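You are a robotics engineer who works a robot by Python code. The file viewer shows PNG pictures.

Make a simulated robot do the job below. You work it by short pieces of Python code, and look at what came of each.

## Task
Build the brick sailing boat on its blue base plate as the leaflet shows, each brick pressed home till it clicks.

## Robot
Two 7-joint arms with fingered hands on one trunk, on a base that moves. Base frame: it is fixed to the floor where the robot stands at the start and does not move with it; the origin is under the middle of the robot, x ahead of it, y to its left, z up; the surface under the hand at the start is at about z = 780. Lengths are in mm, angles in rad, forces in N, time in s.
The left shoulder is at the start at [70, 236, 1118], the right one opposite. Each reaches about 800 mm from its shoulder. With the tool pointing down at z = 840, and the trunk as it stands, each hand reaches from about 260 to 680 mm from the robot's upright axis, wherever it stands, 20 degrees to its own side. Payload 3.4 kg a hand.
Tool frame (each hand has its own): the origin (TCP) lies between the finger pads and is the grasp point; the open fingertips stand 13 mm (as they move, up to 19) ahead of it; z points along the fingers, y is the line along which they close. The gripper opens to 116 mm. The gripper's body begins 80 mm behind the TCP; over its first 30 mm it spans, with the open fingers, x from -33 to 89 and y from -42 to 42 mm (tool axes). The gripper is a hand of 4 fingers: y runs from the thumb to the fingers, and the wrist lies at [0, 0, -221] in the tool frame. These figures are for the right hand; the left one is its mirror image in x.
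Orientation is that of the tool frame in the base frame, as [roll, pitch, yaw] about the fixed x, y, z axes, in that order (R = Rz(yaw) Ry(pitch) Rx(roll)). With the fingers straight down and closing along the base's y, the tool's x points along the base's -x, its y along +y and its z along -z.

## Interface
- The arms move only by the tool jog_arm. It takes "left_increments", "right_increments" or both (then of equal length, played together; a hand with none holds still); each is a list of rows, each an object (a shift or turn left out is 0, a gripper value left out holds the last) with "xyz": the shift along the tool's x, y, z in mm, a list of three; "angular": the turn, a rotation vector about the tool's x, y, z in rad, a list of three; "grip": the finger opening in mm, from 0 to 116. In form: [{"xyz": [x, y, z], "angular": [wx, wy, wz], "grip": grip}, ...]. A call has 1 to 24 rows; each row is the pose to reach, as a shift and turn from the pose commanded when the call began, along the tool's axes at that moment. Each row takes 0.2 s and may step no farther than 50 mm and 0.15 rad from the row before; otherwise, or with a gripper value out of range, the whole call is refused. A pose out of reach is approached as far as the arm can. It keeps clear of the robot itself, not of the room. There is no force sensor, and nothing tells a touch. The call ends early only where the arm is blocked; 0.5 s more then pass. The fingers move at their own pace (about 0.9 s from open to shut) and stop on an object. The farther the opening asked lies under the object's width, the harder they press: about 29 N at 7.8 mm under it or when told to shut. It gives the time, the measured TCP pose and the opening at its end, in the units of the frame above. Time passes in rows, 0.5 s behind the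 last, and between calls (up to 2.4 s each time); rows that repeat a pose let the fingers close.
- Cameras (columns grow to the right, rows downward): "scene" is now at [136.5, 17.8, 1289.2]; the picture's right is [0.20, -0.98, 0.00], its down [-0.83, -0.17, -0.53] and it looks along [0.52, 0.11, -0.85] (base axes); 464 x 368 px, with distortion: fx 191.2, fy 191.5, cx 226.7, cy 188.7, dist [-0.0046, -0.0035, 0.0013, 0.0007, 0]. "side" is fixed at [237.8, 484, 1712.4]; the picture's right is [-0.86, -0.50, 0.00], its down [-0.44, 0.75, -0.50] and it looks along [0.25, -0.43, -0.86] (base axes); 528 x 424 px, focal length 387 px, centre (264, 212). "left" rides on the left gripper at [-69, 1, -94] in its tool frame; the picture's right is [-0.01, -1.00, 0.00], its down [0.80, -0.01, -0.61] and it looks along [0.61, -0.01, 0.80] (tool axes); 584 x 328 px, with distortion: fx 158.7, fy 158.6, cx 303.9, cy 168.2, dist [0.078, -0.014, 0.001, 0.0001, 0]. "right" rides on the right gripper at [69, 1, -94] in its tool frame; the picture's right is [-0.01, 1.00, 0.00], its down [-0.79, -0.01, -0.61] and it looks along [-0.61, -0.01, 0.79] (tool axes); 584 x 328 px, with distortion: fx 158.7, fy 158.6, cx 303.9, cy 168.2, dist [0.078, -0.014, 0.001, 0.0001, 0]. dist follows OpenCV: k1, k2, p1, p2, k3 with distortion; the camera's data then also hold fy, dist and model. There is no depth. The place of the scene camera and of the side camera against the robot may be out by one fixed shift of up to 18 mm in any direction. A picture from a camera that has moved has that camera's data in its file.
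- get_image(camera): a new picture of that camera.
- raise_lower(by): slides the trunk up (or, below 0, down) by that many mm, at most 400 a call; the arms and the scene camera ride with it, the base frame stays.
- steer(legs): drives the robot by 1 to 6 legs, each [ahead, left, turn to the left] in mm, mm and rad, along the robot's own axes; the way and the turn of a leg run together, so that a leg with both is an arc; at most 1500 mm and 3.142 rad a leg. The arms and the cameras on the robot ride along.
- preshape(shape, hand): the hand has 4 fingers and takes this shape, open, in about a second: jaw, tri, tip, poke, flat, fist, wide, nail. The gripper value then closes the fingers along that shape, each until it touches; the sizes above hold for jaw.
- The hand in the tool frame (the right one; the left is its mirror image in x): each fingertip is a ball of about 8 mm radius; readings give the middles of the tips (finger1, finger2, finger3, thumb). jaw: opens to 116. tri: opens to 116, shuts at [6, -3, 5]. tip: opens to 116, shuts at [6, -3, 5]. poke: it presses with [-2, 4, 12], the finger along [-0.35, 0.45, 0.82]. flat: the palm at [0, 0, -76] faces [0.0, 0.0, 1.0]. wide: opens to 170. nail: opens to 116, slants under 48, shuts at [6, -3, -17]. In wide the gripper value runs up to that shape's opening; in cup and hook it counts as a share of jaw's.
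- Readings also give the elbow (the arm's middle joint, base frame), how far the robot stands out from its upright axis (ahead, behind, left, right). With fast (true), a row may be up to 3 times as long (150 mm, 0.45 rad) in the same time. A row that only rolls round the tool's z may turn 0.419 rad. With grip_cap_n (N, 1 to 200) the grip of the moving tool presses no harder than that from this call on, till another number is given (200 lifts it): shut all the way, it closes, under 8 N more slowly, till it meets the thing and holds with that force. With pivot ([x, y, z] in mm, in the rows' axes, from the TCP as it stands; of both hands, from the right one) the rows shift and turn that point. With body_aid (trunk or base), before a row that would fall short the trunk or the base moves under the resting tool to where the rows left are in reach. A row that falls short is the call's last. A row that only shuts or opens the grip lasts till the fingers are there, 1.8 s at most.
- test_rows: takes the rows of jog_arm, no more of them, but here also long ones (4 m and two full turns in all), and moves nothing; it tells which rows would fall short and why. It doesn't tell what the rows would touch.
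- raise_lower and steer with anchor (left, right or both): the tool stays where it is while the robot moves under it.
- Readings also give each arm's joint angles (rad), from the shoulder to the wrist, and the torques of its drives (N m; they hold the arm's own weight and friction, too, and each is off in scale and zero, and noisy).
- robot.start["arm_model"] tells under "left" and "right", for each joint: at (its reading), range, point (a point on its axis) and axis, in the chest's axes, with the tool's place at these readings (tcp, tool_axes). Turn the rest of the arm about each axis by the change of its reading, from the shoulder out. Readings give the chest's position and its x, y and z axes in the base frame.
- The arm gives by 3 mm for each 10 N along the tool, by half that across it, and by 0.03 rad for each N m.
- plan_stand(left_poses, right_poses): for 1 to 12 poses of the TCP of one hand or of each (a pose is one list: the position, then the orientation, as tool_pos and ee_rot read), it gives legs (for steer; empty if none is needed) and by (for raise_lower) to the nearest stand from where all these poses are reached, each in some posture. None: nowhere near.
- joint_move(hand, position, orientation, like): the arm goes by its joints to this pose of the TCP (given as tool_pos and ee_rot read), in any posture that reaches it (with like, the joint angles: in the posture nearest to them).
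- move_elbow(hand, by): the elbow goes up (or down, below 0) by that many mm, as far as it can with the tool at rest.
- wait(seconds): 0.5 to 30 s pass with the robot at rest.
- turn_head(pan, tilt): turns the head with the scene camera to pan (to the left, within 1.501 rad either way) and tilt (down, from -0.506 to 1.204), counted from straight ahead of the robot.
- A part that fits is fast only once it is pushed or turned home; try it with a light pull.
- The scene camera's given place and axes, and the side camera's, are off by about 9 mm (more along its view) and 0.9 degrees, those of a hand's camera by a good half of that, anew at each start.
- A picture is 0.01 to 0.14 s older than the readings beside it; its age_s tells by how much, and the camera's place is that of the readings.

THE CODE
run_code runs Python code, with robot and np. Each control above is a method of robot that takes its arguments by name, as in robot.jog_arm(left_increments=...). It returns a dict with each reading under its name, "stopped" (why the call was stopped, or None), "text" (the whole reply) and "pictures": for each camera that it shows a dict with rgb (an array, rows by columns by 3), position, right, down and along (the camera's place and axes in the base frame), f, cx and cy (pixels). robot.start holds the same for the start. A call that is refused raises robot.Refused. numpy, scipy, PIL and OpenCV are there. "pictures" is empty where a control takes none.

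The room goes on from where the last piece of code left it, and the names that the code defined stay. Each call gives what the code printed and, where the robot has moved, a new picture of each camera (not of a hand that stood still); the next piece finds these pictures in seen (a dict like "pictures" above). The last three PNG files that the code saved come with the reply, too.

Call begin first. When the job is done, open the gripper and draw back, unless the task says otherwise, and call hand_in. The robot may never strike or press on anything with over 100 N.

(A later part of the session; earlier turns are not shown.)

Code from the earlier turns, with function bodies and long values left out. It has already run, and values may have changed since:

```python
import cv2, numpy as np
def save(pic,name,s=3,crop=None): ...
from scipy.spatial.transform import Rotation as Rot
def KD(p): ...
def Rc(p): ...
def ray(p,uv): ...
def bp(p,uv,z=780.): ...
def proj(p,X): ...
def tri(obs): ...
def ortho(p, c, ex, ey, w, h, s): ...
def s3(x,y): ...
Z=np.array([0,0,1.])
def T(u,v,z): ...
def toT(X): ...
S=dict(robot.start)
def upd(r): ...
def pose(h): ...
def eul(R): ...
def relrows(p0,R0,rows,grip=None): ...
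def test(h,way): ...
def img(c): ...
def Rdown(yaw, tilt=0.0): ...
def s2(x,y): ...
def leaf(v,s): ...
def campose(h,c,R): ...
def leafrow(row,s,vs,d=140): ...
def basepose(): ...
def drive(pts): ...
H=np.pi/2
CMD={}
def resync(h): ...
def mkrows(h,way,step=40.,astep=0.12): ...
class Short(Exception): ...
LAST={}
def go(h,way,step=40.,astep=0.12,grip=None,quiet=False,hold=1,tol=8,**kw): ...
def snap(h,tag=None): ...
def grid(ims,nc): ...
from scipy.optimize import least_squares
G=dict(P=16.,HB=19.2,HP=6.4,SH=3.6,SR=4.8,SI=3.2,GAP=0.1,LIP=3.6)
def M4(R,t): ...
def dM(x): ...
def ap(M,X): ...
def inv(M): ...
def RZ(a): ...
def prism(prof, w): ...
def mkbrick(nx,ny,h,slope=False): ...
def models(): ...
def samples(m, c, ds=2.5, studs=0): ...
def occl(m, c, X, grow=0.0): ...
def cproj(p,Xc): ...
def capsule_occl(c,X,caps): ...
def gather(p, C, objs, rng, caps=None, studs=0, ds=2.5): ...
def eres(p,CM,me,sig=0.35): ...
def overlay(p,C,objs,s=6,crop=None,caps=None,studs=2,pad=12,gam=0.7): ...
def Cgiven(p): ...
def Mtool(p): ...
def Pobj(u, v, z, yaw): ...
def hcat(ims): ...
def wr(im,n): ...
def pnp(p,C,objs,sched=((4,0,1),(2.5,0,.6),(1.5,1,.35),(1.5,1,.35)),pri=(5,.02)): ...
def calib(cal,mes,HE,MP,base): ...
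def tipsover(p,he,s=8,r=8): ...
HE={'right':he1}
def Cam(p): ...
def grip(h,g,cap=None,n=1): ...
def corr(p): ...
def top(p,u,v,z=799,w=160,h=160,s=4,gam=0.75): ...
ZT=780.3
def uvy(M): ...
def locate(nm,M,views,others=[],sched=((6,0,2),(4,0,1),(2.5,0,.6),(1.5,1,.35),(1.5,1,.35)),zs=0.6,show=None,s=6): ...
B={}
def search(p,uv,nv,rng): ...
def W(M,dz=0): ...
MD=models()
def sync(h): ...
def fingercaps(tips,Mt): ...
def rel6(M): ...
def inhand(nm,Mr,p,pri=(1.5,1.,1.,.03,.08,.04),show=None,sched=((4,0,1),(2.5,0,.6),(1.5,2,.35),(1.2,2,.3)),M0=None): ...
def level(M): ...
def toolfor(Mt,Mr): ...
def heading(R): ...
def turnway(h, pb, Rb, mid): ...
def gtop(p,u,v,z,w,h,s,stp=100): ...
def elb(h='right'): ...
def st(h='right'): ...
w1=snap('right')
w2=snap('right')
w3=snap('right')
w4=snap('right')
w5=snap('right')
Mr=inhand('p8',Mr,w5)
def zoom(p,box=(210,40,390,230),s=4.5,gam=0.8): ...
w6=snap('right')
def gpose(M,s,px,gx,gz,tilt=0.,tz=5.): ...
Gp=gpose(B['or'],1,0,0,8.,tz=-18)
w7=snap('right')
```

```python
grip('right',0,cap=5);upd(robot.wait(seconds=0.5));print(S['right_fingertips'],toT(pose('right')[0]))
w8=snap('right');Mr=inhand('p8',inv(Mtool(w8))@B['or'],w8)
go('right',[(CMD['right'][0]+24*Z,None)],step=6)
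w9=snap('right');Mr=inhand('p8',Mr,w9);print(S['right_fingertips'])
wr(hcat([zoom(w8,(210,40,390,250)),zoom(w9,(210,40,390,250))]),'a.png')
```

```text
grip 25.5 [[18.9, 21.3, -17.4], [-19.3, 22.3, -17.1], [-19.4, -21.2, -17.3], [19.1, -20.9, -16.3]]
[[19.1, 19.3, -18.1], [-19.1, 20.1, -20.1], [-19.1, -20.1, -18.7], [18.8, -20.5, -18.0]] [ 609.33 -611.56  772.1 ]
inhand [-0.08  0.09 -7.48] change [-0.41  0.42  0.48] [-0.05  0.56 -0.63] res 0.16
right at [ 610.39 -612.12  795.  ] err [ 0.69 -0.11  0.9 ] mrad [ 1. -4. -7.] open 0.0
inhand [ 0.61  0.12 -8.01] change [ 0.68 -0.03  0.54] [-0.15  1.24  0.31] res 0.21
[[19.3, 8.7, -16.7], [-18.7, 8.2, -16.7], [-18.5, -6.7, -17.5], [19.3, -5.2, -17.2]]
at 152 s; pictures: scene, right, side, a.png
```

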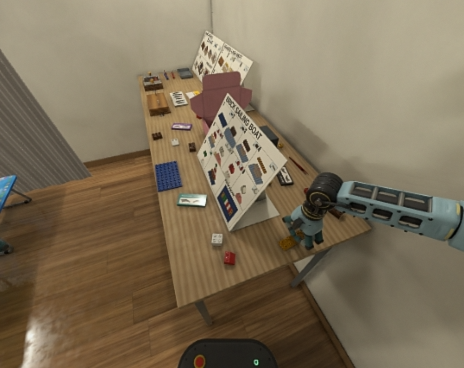

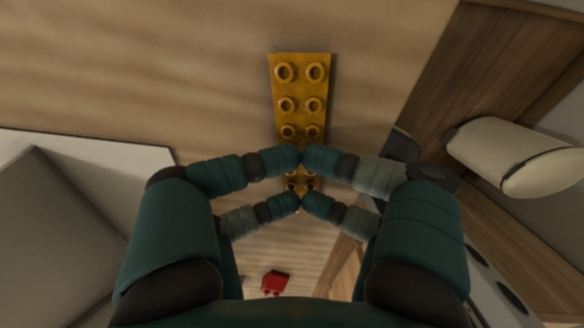

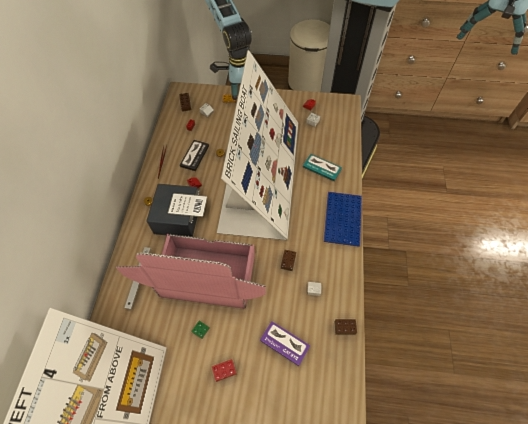

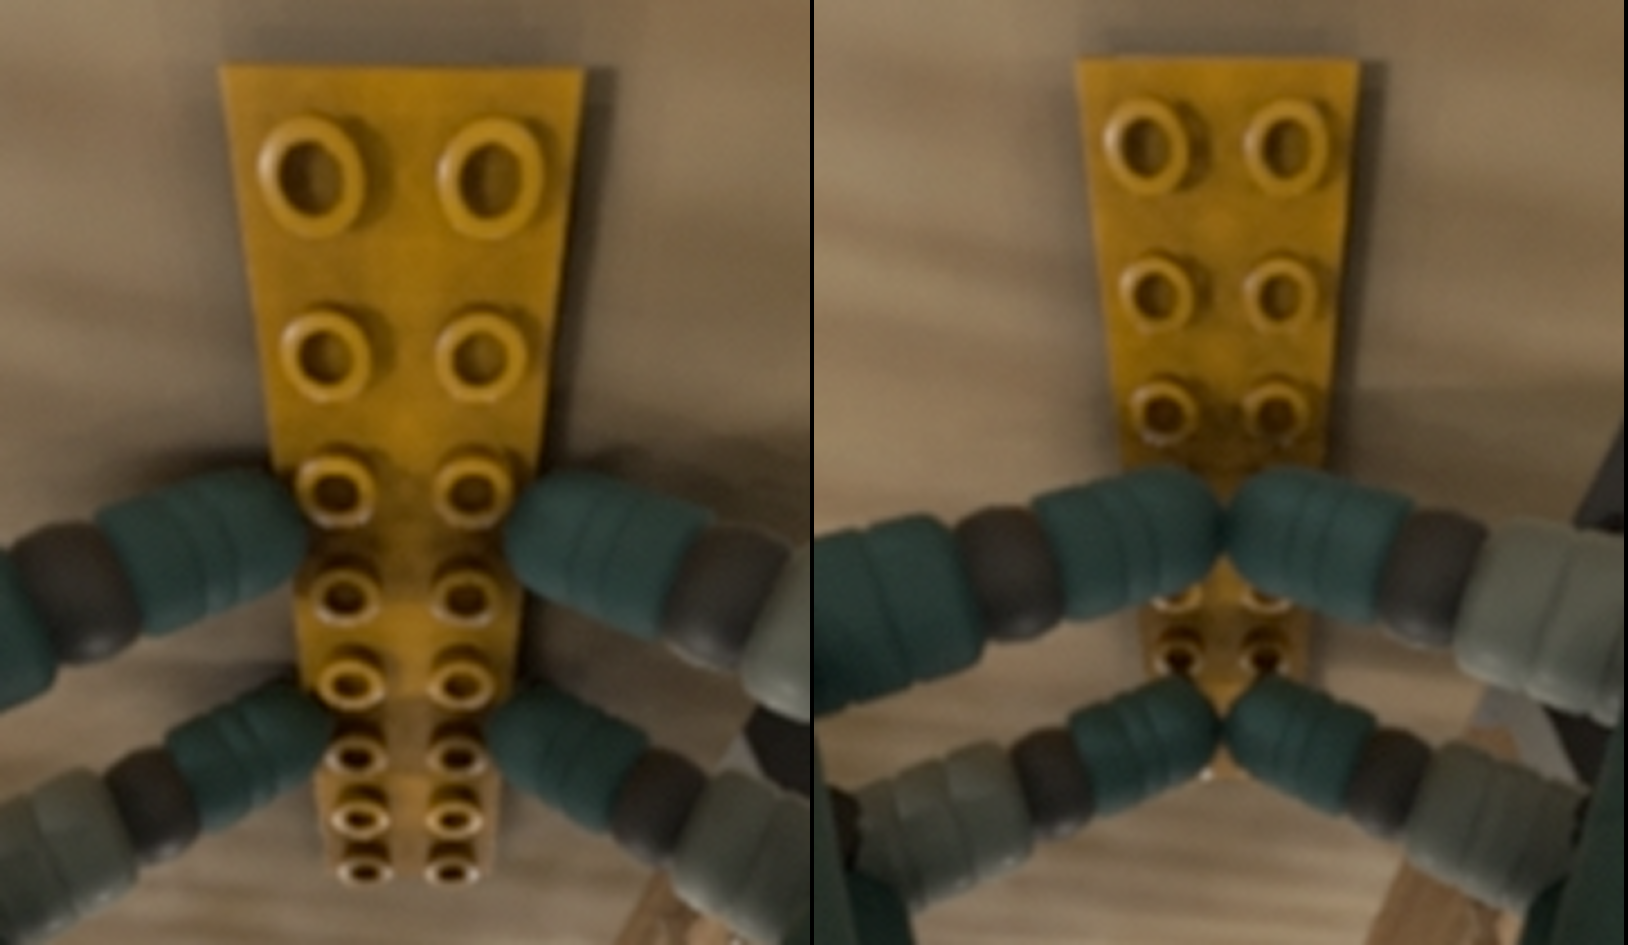

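```python
go('right',[(CMD['right'][0]+40*Z,None)],step=15)
upd(robot.preshape(shape='jaw',hand='right'));grip('right',42);upd(robot.wait(seconds=0.5));print(S['right_fingertips'])
w6=snap('right');B['or']=locate('p8',B['or'],[w6],zs=1.)
Gp=gpose(B['or'],1,0,0,8.)
sync('right');go('right',[W(Gp,10)],step=15);sync('right')
for dz in (4,2,0,-2,-4):
    go('right',[W(Gp,dz)],step=5);print(S['right_fingertips'],S['right_joint torques'][:4])
    w7=snap('right');Mr=inhand('p8',inv(Mtool(w7))@B['or'],w7)
grip('right',0,cap=4);upd(robot.wait(seconds=0.5));print(S['right_fingertips'],toT(pose('right')[0]))
w8=snap('right');Mr=inhand('p8',inv(Mtool(w8))@B['or'],w8)
wr(hcat([zoom(w7),zoom(w8)]),'a.png')
```

```text
right at [ 609.75 -611.85  833.8 ] err [ 0.05  0.17 -0.3 ] mrad [ 1. -4. -7.] open 0.0
grip 41.1 [[18.8, 27.8, 3.6], [-19.2, 29.3, 5.4], [-19.2, -28.5, 4.5], [19.2, -28.0, 3.9]]
[[18.8, 29.2, 5.1], [-19.2, 29.3, 5.4], [-19.2, -28.5, 4.5], [19.3, -30.0, 5.5]]
p8 [ 610.01 -611.94  779.12   98.  ] med res [0.13] dv [-0.    0.   -0.01]
right at [ 610.94 -612.36  801.  ] err [ 0.94 -0.42 -1.12] mrad [0. 4. 2.] open 41.2
right at [ 608.91 -612.03  798.2 ] err [-1.1  -0.09  2.08] mrad [0. 4. 2.] open 41.2
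[[18.8, 29.2, 5.1], [-19.2, 29.3, 5.4], [-19.2, -28.5, 4.5], [19.3, -30.0, 5.5]] [13.4, -0.02, 3.49, 0.97]
inhand [ 1.03  0.16 18.2 ] change [-0.15 -0.08  0.87] [-0.24  0.57  0.11] res 0.15
right at [ 609.76 -612.83  796.7 ] err [-0.25 -0.89  2.58] mrad [0. 4. 2.] open 41.2
[[18.8, 29.2, 5.1], [-19.2, 29.3, 5.4], [-19.2, -28.5, 4.5], [19.3, -30.0, 5.5]] [13.4, 0.53, 3.49, 1.19]
inhand [ 0.7  -0.18 16.59] change [ 0.27 -0.66  0.98] [-0.24  0.51  0.15] res 0.17
right at [ 610.02 -611.97  794.1 ] err [ 0.02 -0.02  1.98] mrad [0. 4. 2.] open 41.8
[[18.8, 29.2, 5.1], [-19.1, 28.8, 4.0], [-19.2, -28.5, 4.5], [19.3, -30.0, 5.5]] [12.1, -0.07, 3.26, 0.9]
inhand [ 0.8   0.71 14.35] change [ 0.76 -0.73  0.62] [-0.19  0.6   0.09] res 0.13
right at [ 609.84 -611.89  793.8 ] err [-0.17  0.06  3.68] mrad [-0. -1.  4.] open 42.2
[[18.8, 29.2, 5.1], [-19.2, 29.0, 4.5], [-19.7, -28.7, 4.0], [19.3, -30.0, 5.5]] [10.45, -0.2, 1.68, 0.8]
inhand [ 0.77  0.81 14.13] change [ 0.63 -0.74  0.55] [-0.24  0.61  0.26] res 0.12
right at [ 609.84 -611.89  793.8 ] err [-0.17  0.06  5.68] mrad [-0. -1.  4.] open 42.3
[[18.8, 29.2, 5.1], [-19.2, 29.0, 4.5], [-19.7, -28.7, 4.0], [19.3, -30.0, 5.5]] [8.61, -0.01, 1.39, 0.29]
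inhand [ 0.81  0.85 14.03] change [ 0.67 -0.78  0.65] [-0.16  0.61  0.28] res 0.13
grip 31.7 [[19.1, 23.4, 5.3], [-19.2, 29.0, 4.5], [-18.3, -22.2, 4.2], [19.2, -22.8, 5.3]]
[[19.1, 23.4, 5.3], [-19.8, 26.4, 4.2], [-18.8, -18.2, 4.0], [18.9, -21.1, 5.6]] [ 608.91 -610.51  794.3 ]
inhand [ 0.66  1.82 14.28] change [-0.15 -0.2   0.89] [-0.24  0.56  2.95] res 0.15
at 162 s; pictures: scene, right, side, a.png
```

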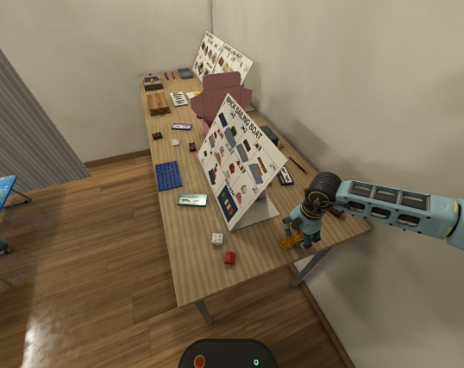

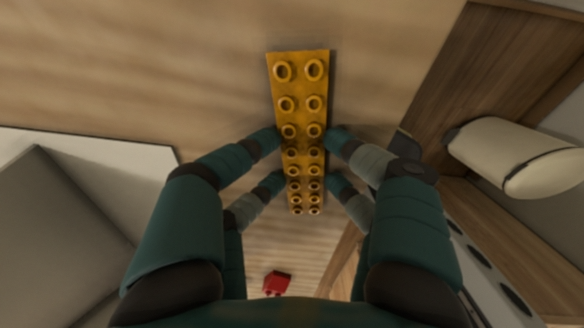

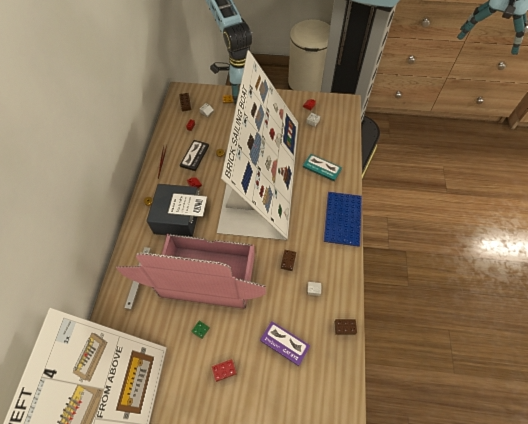

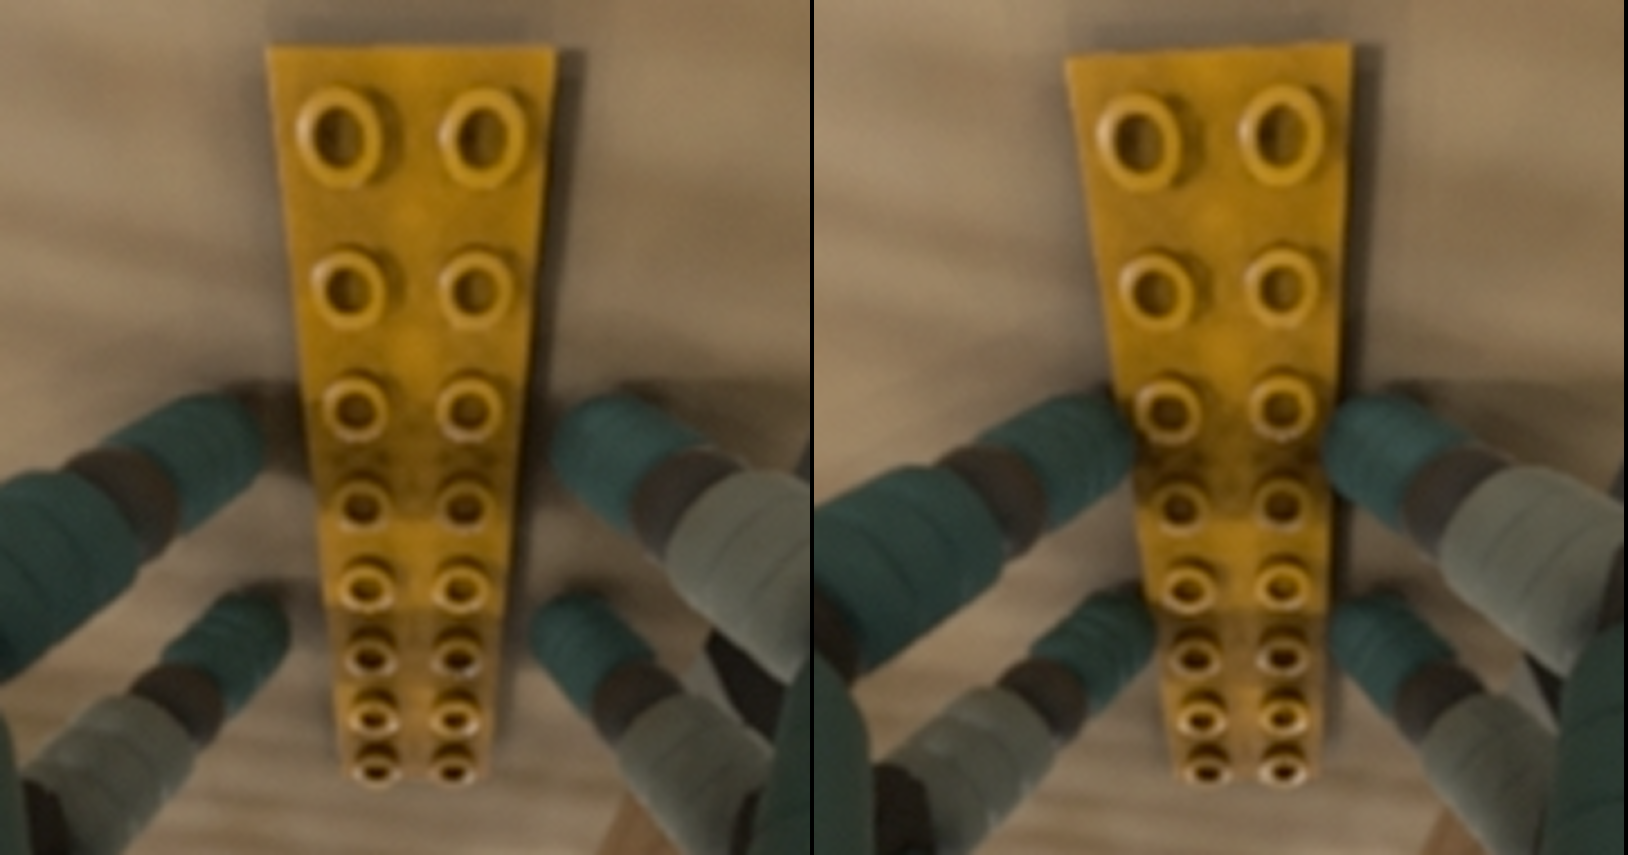

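```python
ims=[]
for dz in (0,3,8):
    go('right',[W(Gp,dz)],step=2);print(S['right_fingertips'])
    w9=snap('right');Mr=inhand('p8',Mr,w9);ims.append(zoom(w9,s=3))
wr(hcat(ims),'a.png')
```

```text
right at [ 608.36 -610.27  794.8 ] err [-1.65  1.67  2.68] mrad [ 4. -0.  1.] open 25.4
[[18.9, 20.6, 4.2], [-18.4, 24.7, 4.1], [-19.1, -17.3, 4.0], [19.1, -19.2, 5.3]]
inhand [ 0.45  1.85 15.16] change [-0.2  -0.02 -0.89] [ 0.19 -0.24  0.56] res 0.13
right at [ 609.09 -610.59  797.  ] err [-0.92  1.36  1.88] mrad [ 2. -1.  3.] open 21.6
[[19.3, 16.1, 4.3], [-18.9, 20.6, 3.9], [-19.4, -14.8, 2.7], [18.7, -16.1, 4.1]]
inhand [ 0.29  1.5  17.93] change [-0.11  0.37 -2.77] [-0.    0.02  0.01] res 0.16
right at [ 609.2  -611.61  800.8 ] err [-0.81  0.33  0.68] mrad [ 2. -1.  3.] open 19.0
[[19.4, 12.7, 4.0], [-18.9, 18.4, 2.4], [-18.7, -12.7, 3.2], [19.0, -13.5, 3.1]]
inhand [ 0.18  0.47 20.29] change [-0.02  1.04 -2.36] [-4.79  0.13  0.17] res 0.14
at 165 s; pictures: scene, right, side, a.png
```

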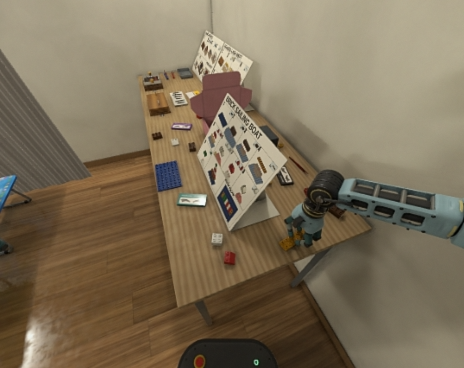

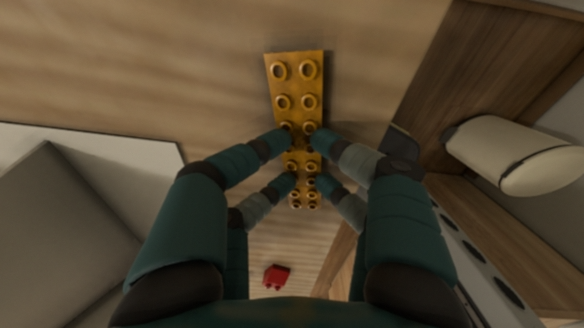

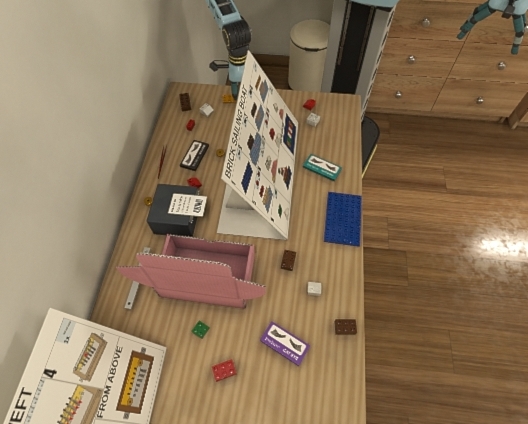

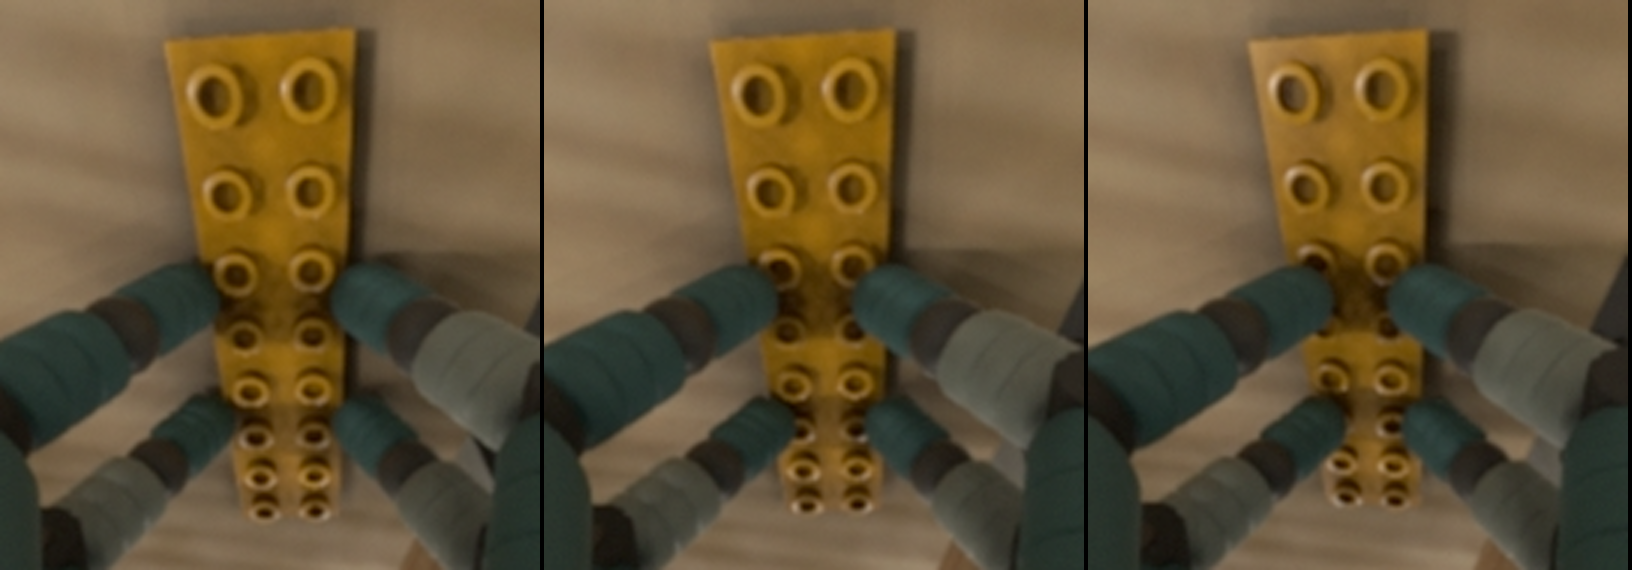

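```python
go('right',[W(Gp,4)],step=2)
grip('right',44);go('right',[W(Gp,40)],step=15)
w6=snap('right');B['or']=locate('p8',Pobj(610,-611,779.3,np.radians(101)),[w6],zs=1.)
def tipsw(h='right'):
    p,R=pose(h);return toT(np.array(S[h+'_fingertips'])@R.T+p)
# tilt so that the camera-side pair is the lower one
for tl in (0.5,-0.5):
    Gt=gpose(B['or'],1,19,0,8.,tilt=tl);print(tl,toT(ap(Gt,[[19,0,5],[-19,0,5],[69,0,-94],[0,0,-221]])))
```

```text
right at [ 608.93 -610.19  799.9 ] err [-1.07  1.75  3.78] mrad [ 5. -0.  1.] open 16.6
grip 43.4 [[18.7, 30.5, 5.4], [-19.6, 30.1, 5.0], [-18.5, -30.8, 5.2], [19.3, -29.8, 4.8]]
right at [ 609.58 -611.23  832.3 ] err [-0.43  0.71  0.18] mrad [ 4. -0.  3.] open 43.4
p8 [ 609.62 -611.71  779.35  101.56] med res [0.09] dv [-0.   -0.   -0.02]
0.5 [[ 609.62 -611.71  787.35]
 [ 576.94 -618.39  769.13]
 [ 606.1  -612.42  898.2 ]
 [ 487.13 -636.76  976.58]]
-0.5 [[ 609.62 -611.71  787.35]
 [ 576.94 -618.39  805.57]
 [ 699.11 -593.41  850.26]
 [ 699.43 -593.34  994.79]]
at 168 s; pictures: scene, right, side
```

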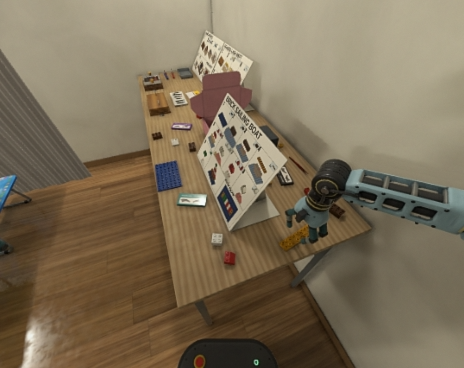

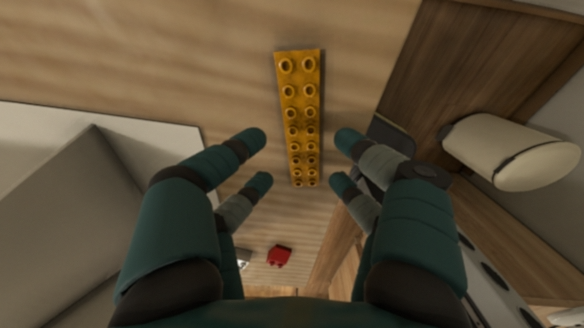

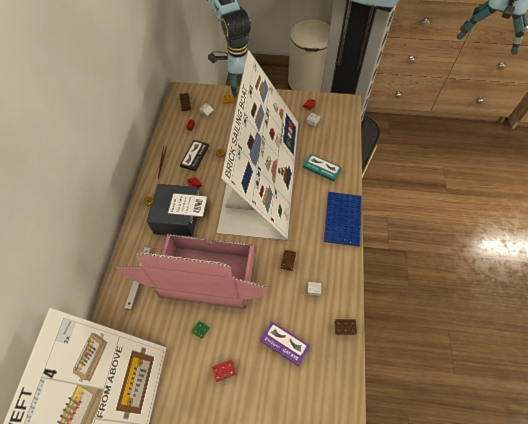

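```python
Gt=gpose(B['or'],1,19,0,8.,tilt=-0.6)
go('right',[W(Gt,35)]);st()
sync('right');go('right',[W(Gt,10)],step=15);sync('right')
for dz in (4,2,0,-2,-4):
    go('right',[W(Gt,dz)],step=5);print(tipsw()[[0,3],2],S['right_joint torques'][:4])
    w7=snap('right');Mr=inhand('p8',inv(Mtool(w7))@B['or'],w7)
    print('   tips over plate bottom',ap(inv(Mr),w7['tips'])[[0,3]].ravel())
wr(LAST['ov'],'a.png')
```

```text
right at [ 595.51 -613.58  838.3 ] err [-1.51  0.7   1.09] mrad [ 5.  2. -1.] open 43.4
tcp [ 595.51 -613.58  838.3 ] elbow [ 747.21 -883.05 1100.1 ] q [1.218, 0.965, -1.506, 1.494, -1.143, 1.374, -0.147] chest z 1158.8
right at [ 596.88 -614.71  812.2 ] err [-0.14 -0.43 -0.01] mrad [-7. -1.  2.] open 43.4
right at [ 598.17 -612.98  807.1 ] err [1.15 1.31 0.89] mrad [5. 1. 2.] open 43.4
[791.94 792.38] [14.23, 1.05, 3.92, 1.18]
inhand [25.95  1.22 15.55] change [ 1.17 -0.01  0.25] [-0.08 -1.14  0.26] res 0.21
   tips over plate bottom [ -0.08 -29.36  12.3    0.91  30.94  12.8 ]
right at [ 597.67 -615.16  803.9 ] err [ 0.65 -0.87 -0.31] mrad [5. 1. 2.] open 43.4
[788.74 789.18] [14.23, 0.61, 3.45, 0.92]
inhand [24.63  1.12 13.62] change [ 0.25 -1.96 -0.6 ] [0.15 0.05 0.06] res 0.14
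   tips over plate bottom [ -0.23 -29.4   10.07   0.53  30.9   10.35]
right at [ 597.68 -615.38  803.6 ] err [ 0.66 -1.1   1.39] mrad [3. 1. 1.] open 44.0
[788.49 788.98] [11.75, 1.28, 2.37, -0.07]
inhand [24.52  0.87 13.37] change [ 0.26 -1.99 -0.64] [ 0.44  0.11 -0.05] res 0.11
   tips over plate bottom [ -0.26 -29.58  10.01   0.06  31.82  10.02]
right at [ 597.63 -615.25  803.4 ] err [ 0.61 -0.97  3.19] mrad [ 3. -1. -3.] open 43.6
[788.32 788.97] [9.29, 1.02, 0.67, -0.74]
inhand [24.44  1.02 13.25] change [ 0.28 -2.05 -0.66] [ 0.32  0.   -0.14] res 0.17
   tips over plate bottom [ -0.33 -29.45   9.79  -0.84  30.85  10.12]
right at [ 596.88 -614.71  804.8 ] err [-0.14 -0.43  6.59] mrad [ 3. -3. -3.] open 44.9
[790.93 790.22] [8.23, 1.44, -0.76, -1.35]
inhand [24.38  0.89 12.83] change [-0.12 -1.27  1.14] [ 0.08  0.08 -0.13] res 0.15
   tips over plate bottom [  0.22 -28.81  10.48   0.44  30.89   9.69]
at 174 s; pictures: scene, right, side, a.png
```

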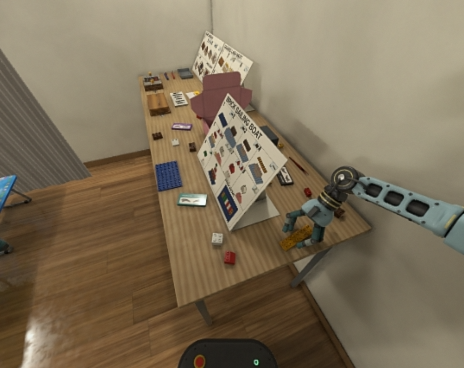

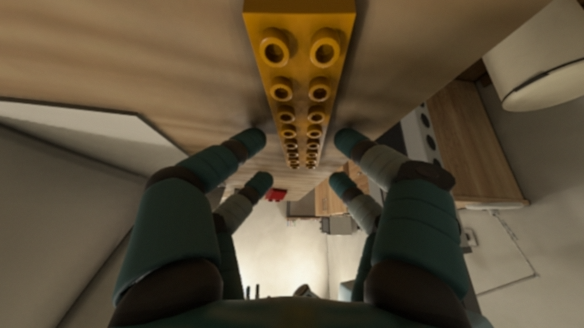

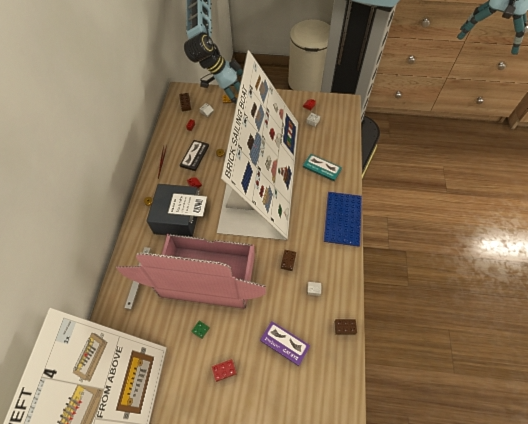

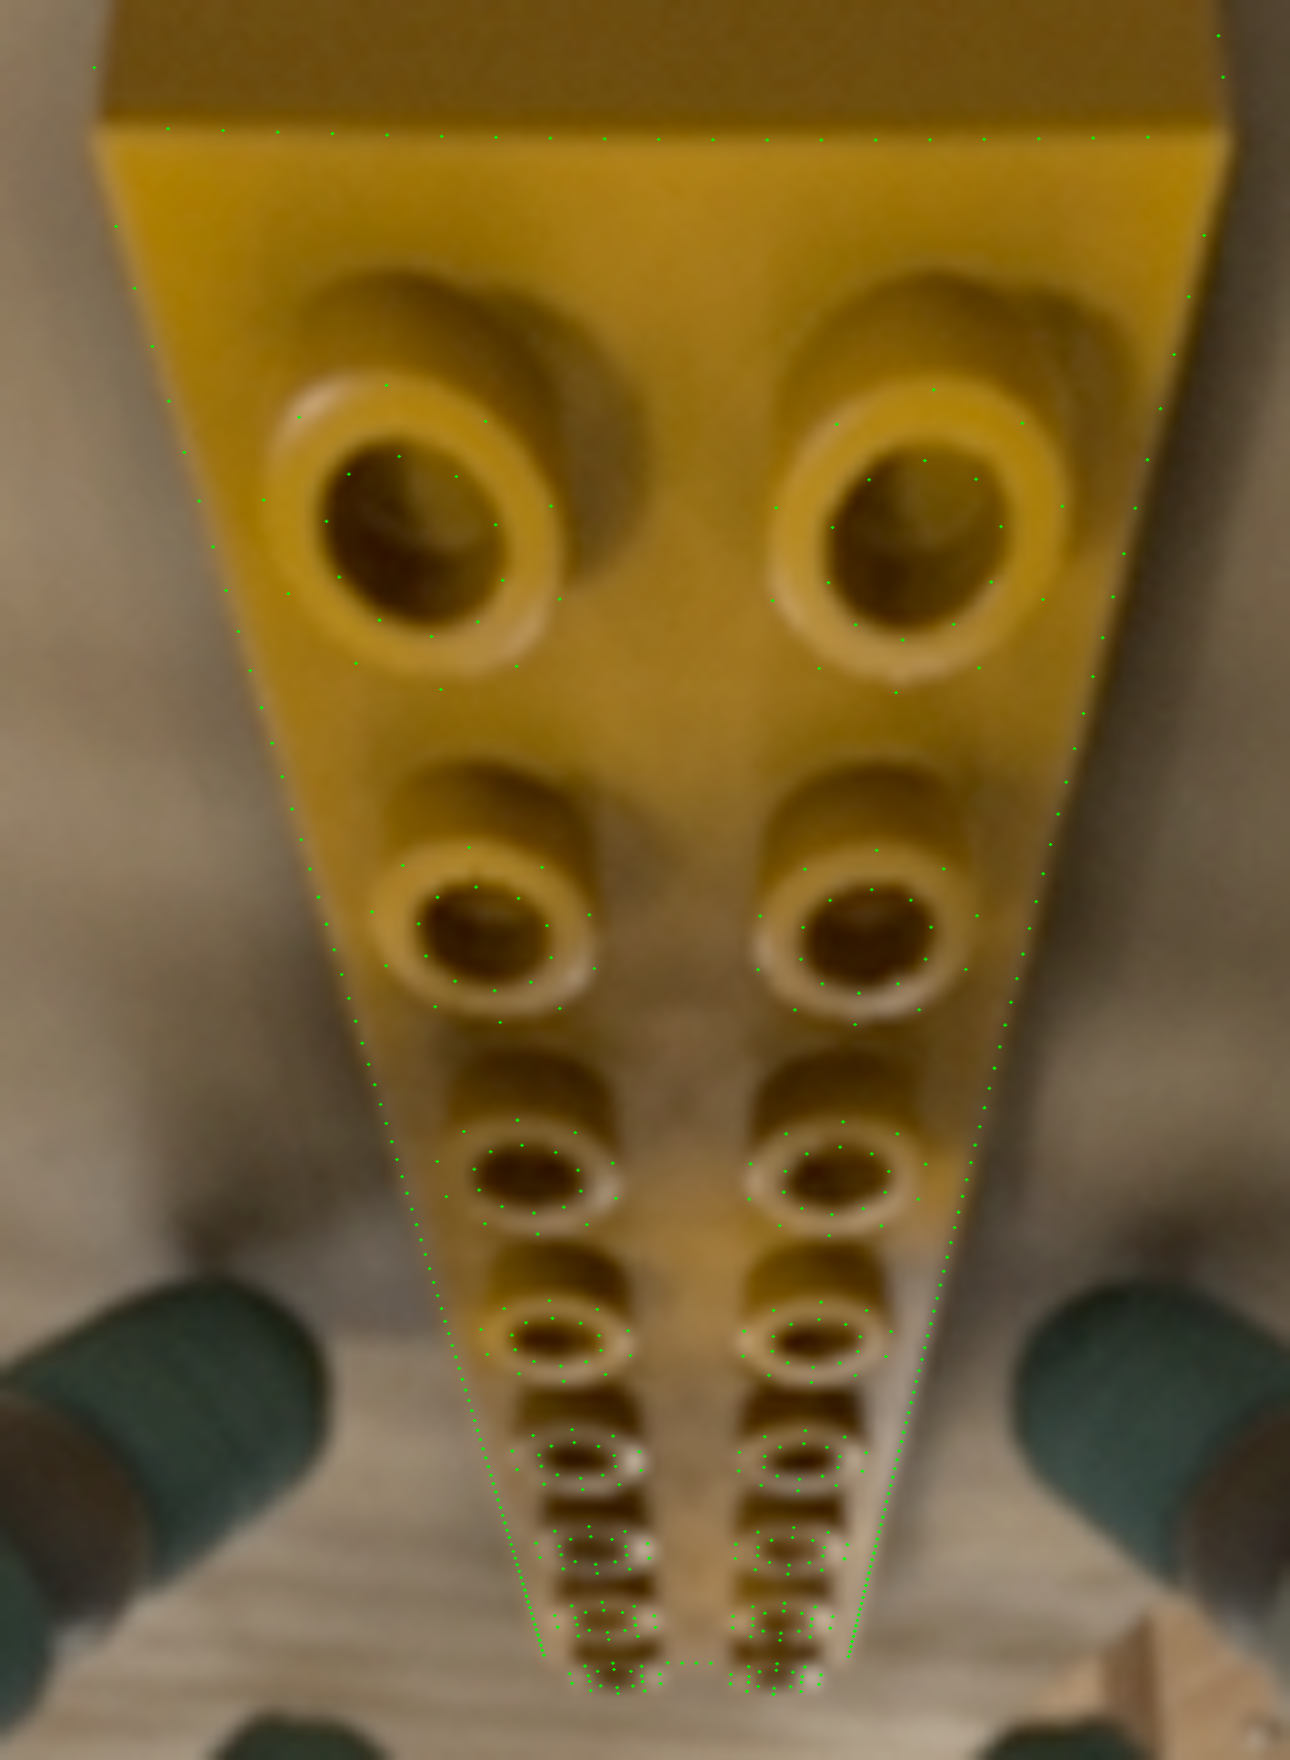

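```python
go('right',[W(Gt,6)],step=5)
go('right',[(W(Gt,14)[0]+T(22,4,0),None)],step=15);g1=snap('right')
def fitgeo(views,nm,keys=('SH','SI','SR','HP')):
    global MD
    for it in range(3):
        Ms=[];mes=[]
        for p,M in views:
            Mr=M
            import io,contextlib
            with contextlib.redirect_stdout(io.StringIO()): Mr=inhand(nm,M,p,pri=(3,3,3,.02,.02,.04))
            Ms.append(Mr);mes.append(gather(p,HE[p['hand']],[(nm,Mr,1)],1.5,fingercaps(p['tips'],np.eye(4)),2,ds=1.5)[0])
        m=MD[nm]
        def f(x):
            r=[]
            for i,((p,_),M,me) in enumerate(zip(views,Ms,mes)):
                X=me['X'].copy();K=me['K'];s=K>=100
                c=m['st'][np.argmin(np.linalg.norm(X[s][:,None,:2]-m['st'][None,:,:2],axis=2),1)]
                d=X[s][:,:2]-c[:,:2];d/=np.linalg.norm(d,axis=1)[:,None]
                X[s,2]+=x[0];X[s,:2]+=d*np.where(K[s]==101,x[1],x[2])[:,None]
                b=(~s)&(X[:,2]<0.01);X[b,2]-=x[3]
                X[~s,:2]+=np.sign(X[~s,:2])*(np.abs(X[~s,:2])>np.abs(m['V'][0,:2])-0.01)*x[4]
                m2=dict(me);m2['X']=X;r.append(eres(p,inv(HE[p['hand']])@M@dM(x[5+6*i:11+6*i]),m2))
            return np.concatenate(r)
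        x=least_squares(f,np.zeros(5+6*len(views)),x_scale='jac').x
        print('SH',G['SH']+x[0],'SI',G['SI']+x[1],'SR',G['SR']+x[2],'H',m['h']+x[3],'gap',G['GAP']-x[4])
        G.update(SH=G['SH']+x[0],SI=G['SI']+x[1],SR=G['SR']+x[2]);MD=models()
    return Ms
Ms=fitgeo([(p,inv(Mtool(p))@B['or']) for p in (g1,w7,w6)],'p8')
wr(overlay(g1,HE['right'],[('p8',Ms[0],1)],8),'a.png')
```

```text
right at [ 596.56 -614.68  807.6 ] err [-0.46 -0.4  -0.61] mrad [4. 2. 3.] open 43.0
right at [ 619.28 -610.17  816.8 ] err [0.26 0.11 0.59] mrad [3. 4. 2.] open 43.5
SH 4.140696957421778 SI 2.880401024826229 SR 4.613839366089119 H 6.242799921108898 gap 0.2415434753343765
SH 4.142982756683848 SI 2.884444249353771 SR 4.615117812111991 H 6.238246316437749 gap 0.23499913576416404
SH 4.144041114044685 SI 2.885865224212869 SR 4.614831469752709 H 6.239577220891278 gap 0.2355816617794259
at 175 s; pictures: scene, right, side, a.png
```

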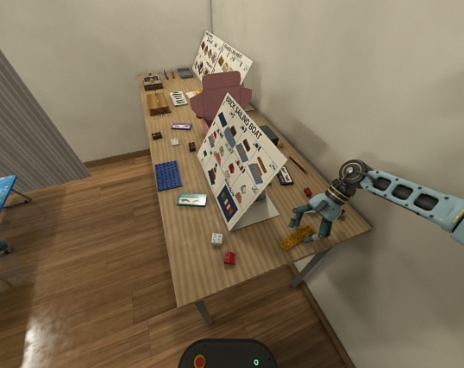

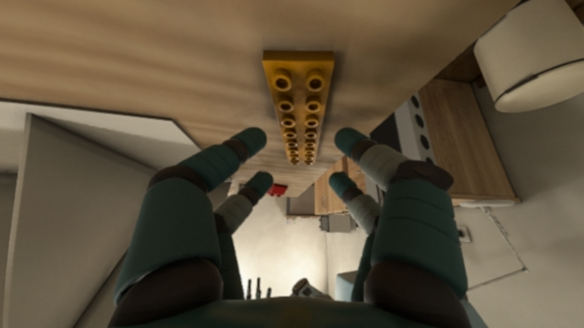

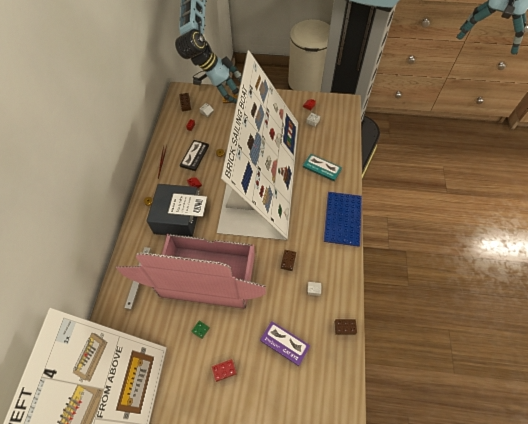

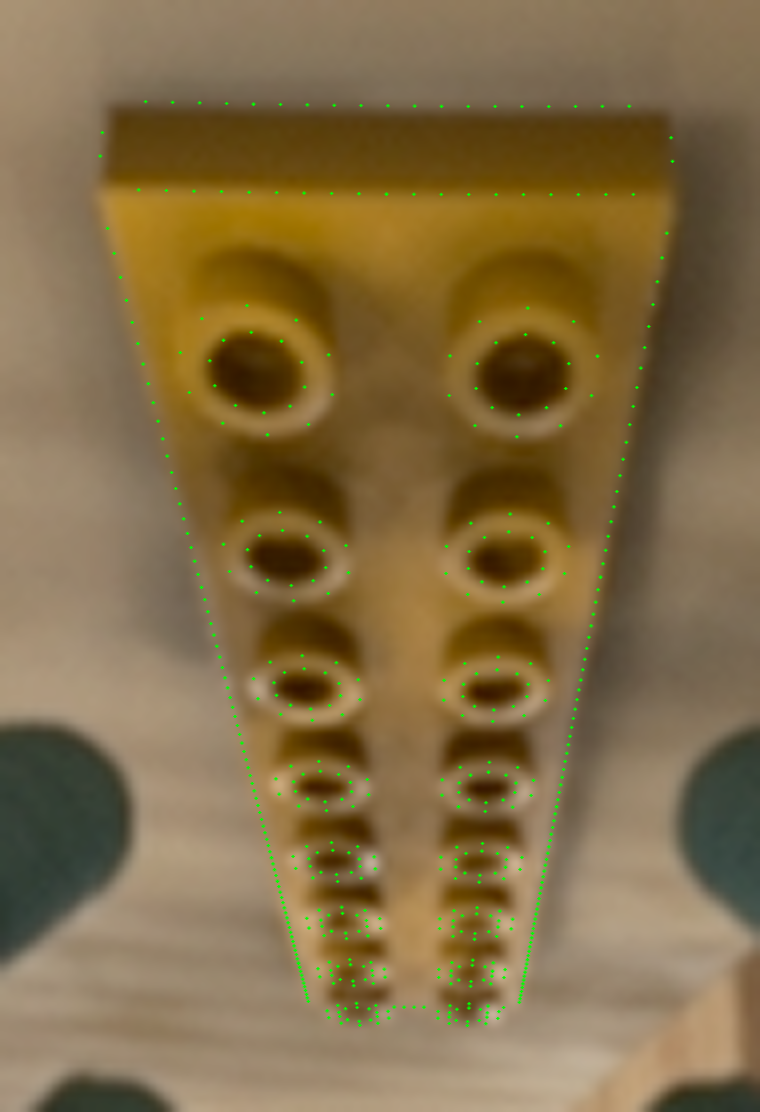

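```python
G.update(GAP=0.2,SH=4.1,SI=2.9,SR=4.65);MD=models()
go('right',[(T(640,-610,880),Rdown(2.9))]);st()
go('right',[(T(700,-580,880),Rdown(2.2))]);st()
go('right',[(T(745,-540,870),Rdown(H))]);st();x1=snap('right')
go('right',[(T(745,-490,860),Rdown(H))]);st();x2=snap('right')
wr(hcat([top(x1,760,-530,799,200,180),top(x2,750,-490,799,200,180)]),'a.png')
```

```text
right at [ 640.57 -609.5   881.  ] err [0.57 0.5  1.  ] mrad [ 3.  0. -5.] open 43.5
tcp [ 640.57 -609.5   881.  ] elbow [ 756.89 -890.68 1141.7 ] q [1.48, 1.025, -1.634, 1.854, -1.658, 1.445, 0.731] chest z 1158.8
right at [ 700.44 -580.23  879.9 ] err [ 0.44 -0.23 -0.1 ] mrad [ 1.  3. -3.] open 43.5
tcp [ 700.44 -580.23  879.9 ] elbow [ 753.55 -879.68 1137.5 ] q [1.457, 0.984, -1.59, 1.595, -1.635, 1.452, 1.208] chest z 1158.8
right at [ 744.44 -540.55  870.4 ] err [-0.56 -0.55  0.4 ] mrad [5. 3. 1.] open 43.5
tcp [ 744.44 -540.55  870.4 ] elbow [ 736.04 -845.4  1136.4 ] q [1.442, 0.836, -1.59, 1.248, -1.616, 1.428, 1.634] chest z 1160.3
right at [ 746.04 -490.86  860.1 ] err [ 1.04 -0.86  0.1 ] mrad [5. 4. 1.] open 43.5
tcp [ 746.04 -490.86  860.1 ] elbow [ 698.5  -791.34 1126.3 ] q [1.429, 0.599, -1.578, 0.885, -1.604, 1.424, 1.506] chest z 1160.3
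at 182 s; pictures: scene, right, side, a.png
```

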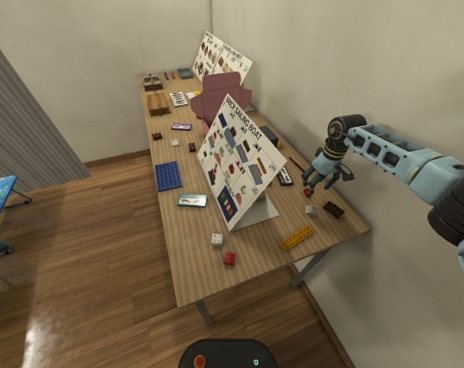

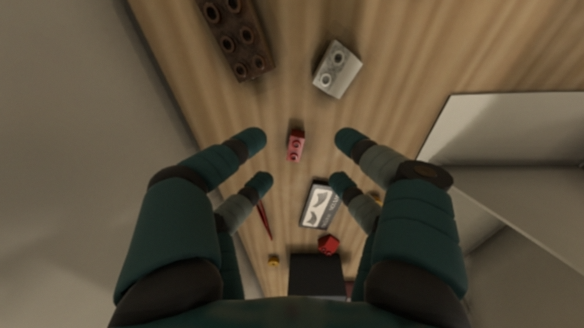

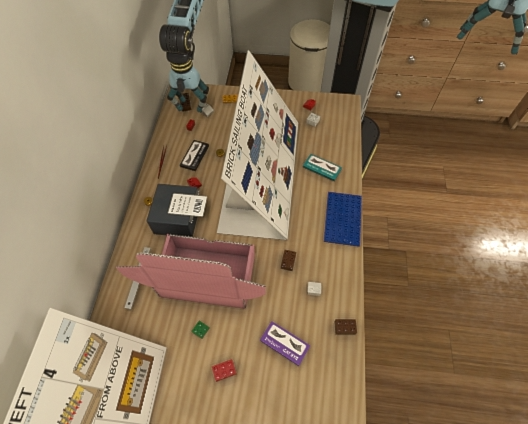

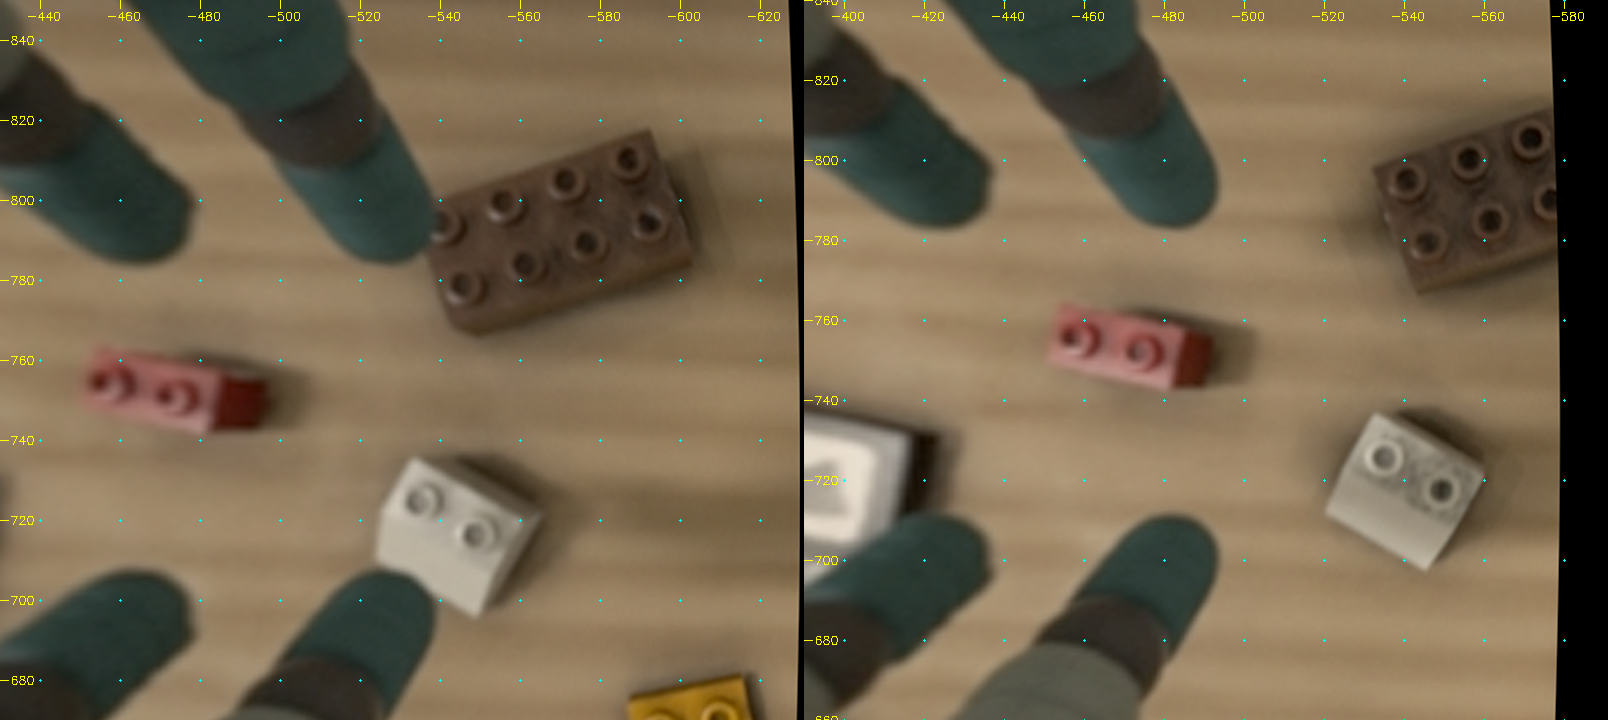

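```python
B['b24']=locate('b4',Pobj(791.5,-568,780,np.radians(19)),[x1,x2]);o=[LAST['ov']]
B['wsA']=locate('sl',Pobj(716,-538,780,np.radians(-120)),[x1,x2]);o+=[LAST['ov']]
B['r12']=locate('b1',Pobj(753,-468,780,np.radians(79)),[x1,x2]);o+=[LAST['ov']]
wr(hcat(o),'a.png')
NM=dict(b24='b4',brA='b3',brB='b3',r23='b3',wsA='sl',wsB='sl',rsA='sl',rsB='sl',r12='b1',w22='b2',gr='p2');NM['or']='p8'
HELD={}
def pick(key,s,px,gx,gz,mid=np.pi,op=48,cap=15,tilt=0.,hover=40,lift=50,swap=False,h='right'):
    nm=NM[key];Q=M4(RZ(H),[0,0,0]) if swap else np.eye(4)
    Gp=gpose(B[key]@Q,s,px,gx,gz,tilt)
    go(h,turnway(h,*W(Gp,hover),mid),grip=op)
    a=snap(h);B[key]=locate(nm,B[key],[a],zs=0.4)
    Gp=gpose(B[key]@Q,s,px,gx,gz,tilt)
    sync(h);go(h,[W(Gp,14)],step=15,quiet=True);sync(h);go(h,[W(Gp,0)],step=6)
    b=snap(h);Mr=inhand(nm,inv(Mtool(b))@B[key],b)
    grip(h,(4 if swap else 20),cap=cap);upd(robot.wait(seconds=0.5))
    go(h,[(CMD[h][0]+lift*Z,None)],step=10)
    c=snap(h);Mr=inhand(nm,Mr,c);HELD[h]=(key,Mr);print(S[h+'_fingertips'])
    wr(hcat([zoom(b,(220,80,380,220),4),zoom(c,(220,80,380,220),4),LAST['ov']]),'b.png');st(h)
    return Mr
def put(Mt,mid=np.pi,op=46,hover=45,lift=60,h='right'):
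    key,Mr=HELD[h];nm=NM[key]
    def tf(Mr):
        Tl=Mt@inv(Mr)
        return toolfor(Mt,Mr) if abs(Tl[2,2])>0.99 else Tl
    go(h,turnway(h,*W(tf(Mr),hover),mid))
    Mr=inhand(nm,Mr,snap(h));Tl=tf(Mr)
    sync(h);go(h,[W(Tl,10)],step=15,quiet=True);sync(h);go(h,[W(Tl,-0.5)],step=4)
    grip(h,op);a=snap(h)
    go(h,[W(Tl,lift)],step=15);b=snap(h);del HELD[h]
    B[key]=locate(nm,Mt,[a,b],show='c.png');st(h)
pick('b24',1,0,0,12)
```

```text
b4 [ 793.31 -567.17  779.95   18.76] med res [0.2, 0.4] dv [ 0.19  0.46 -0.18 -0.19 -0.46  0.23]
sl [ 714.38 -538.69  779.53 -119.85] med res [0.18, 0.18] dv [ 0.46  0.4   0.09 -0.46 -0.4   0.38]
b1 [ 752.88 -467.44  779.75   77.66] med res [0.21, 0.2] dv [ 0.47  0.18  0.09 -0.47 -0.18  0.15]
right at [ 792.29 -567.49  837.6 ] err [-1.01 -0.32  0.65] mrad [1. 2. 2.] open 47.3
b4 [ 791.9  -566.15  780.01   18.75] med res [0.26] dv [ 0.    0.   -0.12]
right at [ 792.6  -567.29  798.9 ] err [ 0.7  -1.15  1.89] mrad [ 3.  2. -5.] open 47.3
inhand [ 0.71  0.24 18.95] change [ 1.96  0.03 -0.06] [ 0.01 -0.34  0.25] res 0.28
grip 27.1 [[19.2, 22.0, 5.2], [-18.5, 20.8, 4.3], [-18.8, -21.5, 4.0], [19.1, -19.8, 4.5]]
right at [ 792.37 -566.54  848.5 ] err [ 0.48 -0.4   1.49] mrad [ 3.  2. -5.] open 27.1
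inhand [ 0.5   0.43 18.25] change [-0.2  -0.18  0.7 ] [ 0.53  0.38 -0.92] res 0.11
[[19.2, 22.0, 5.2], [-18.5, 20.8, 4.3], [-18.8, -21.5, 4.0], [19.1, -19.8, 4.5]]
tcp [ 792.37 -566.54  848.5 ] elbow [ 745.77 -863.83 1127.5 ] q [1.386, 0.913, -1.571, 1.194, -1.623, 1.388, 1.185] chest z 1160.3
at 189 s; pictures: scene, right, side, b.png
```

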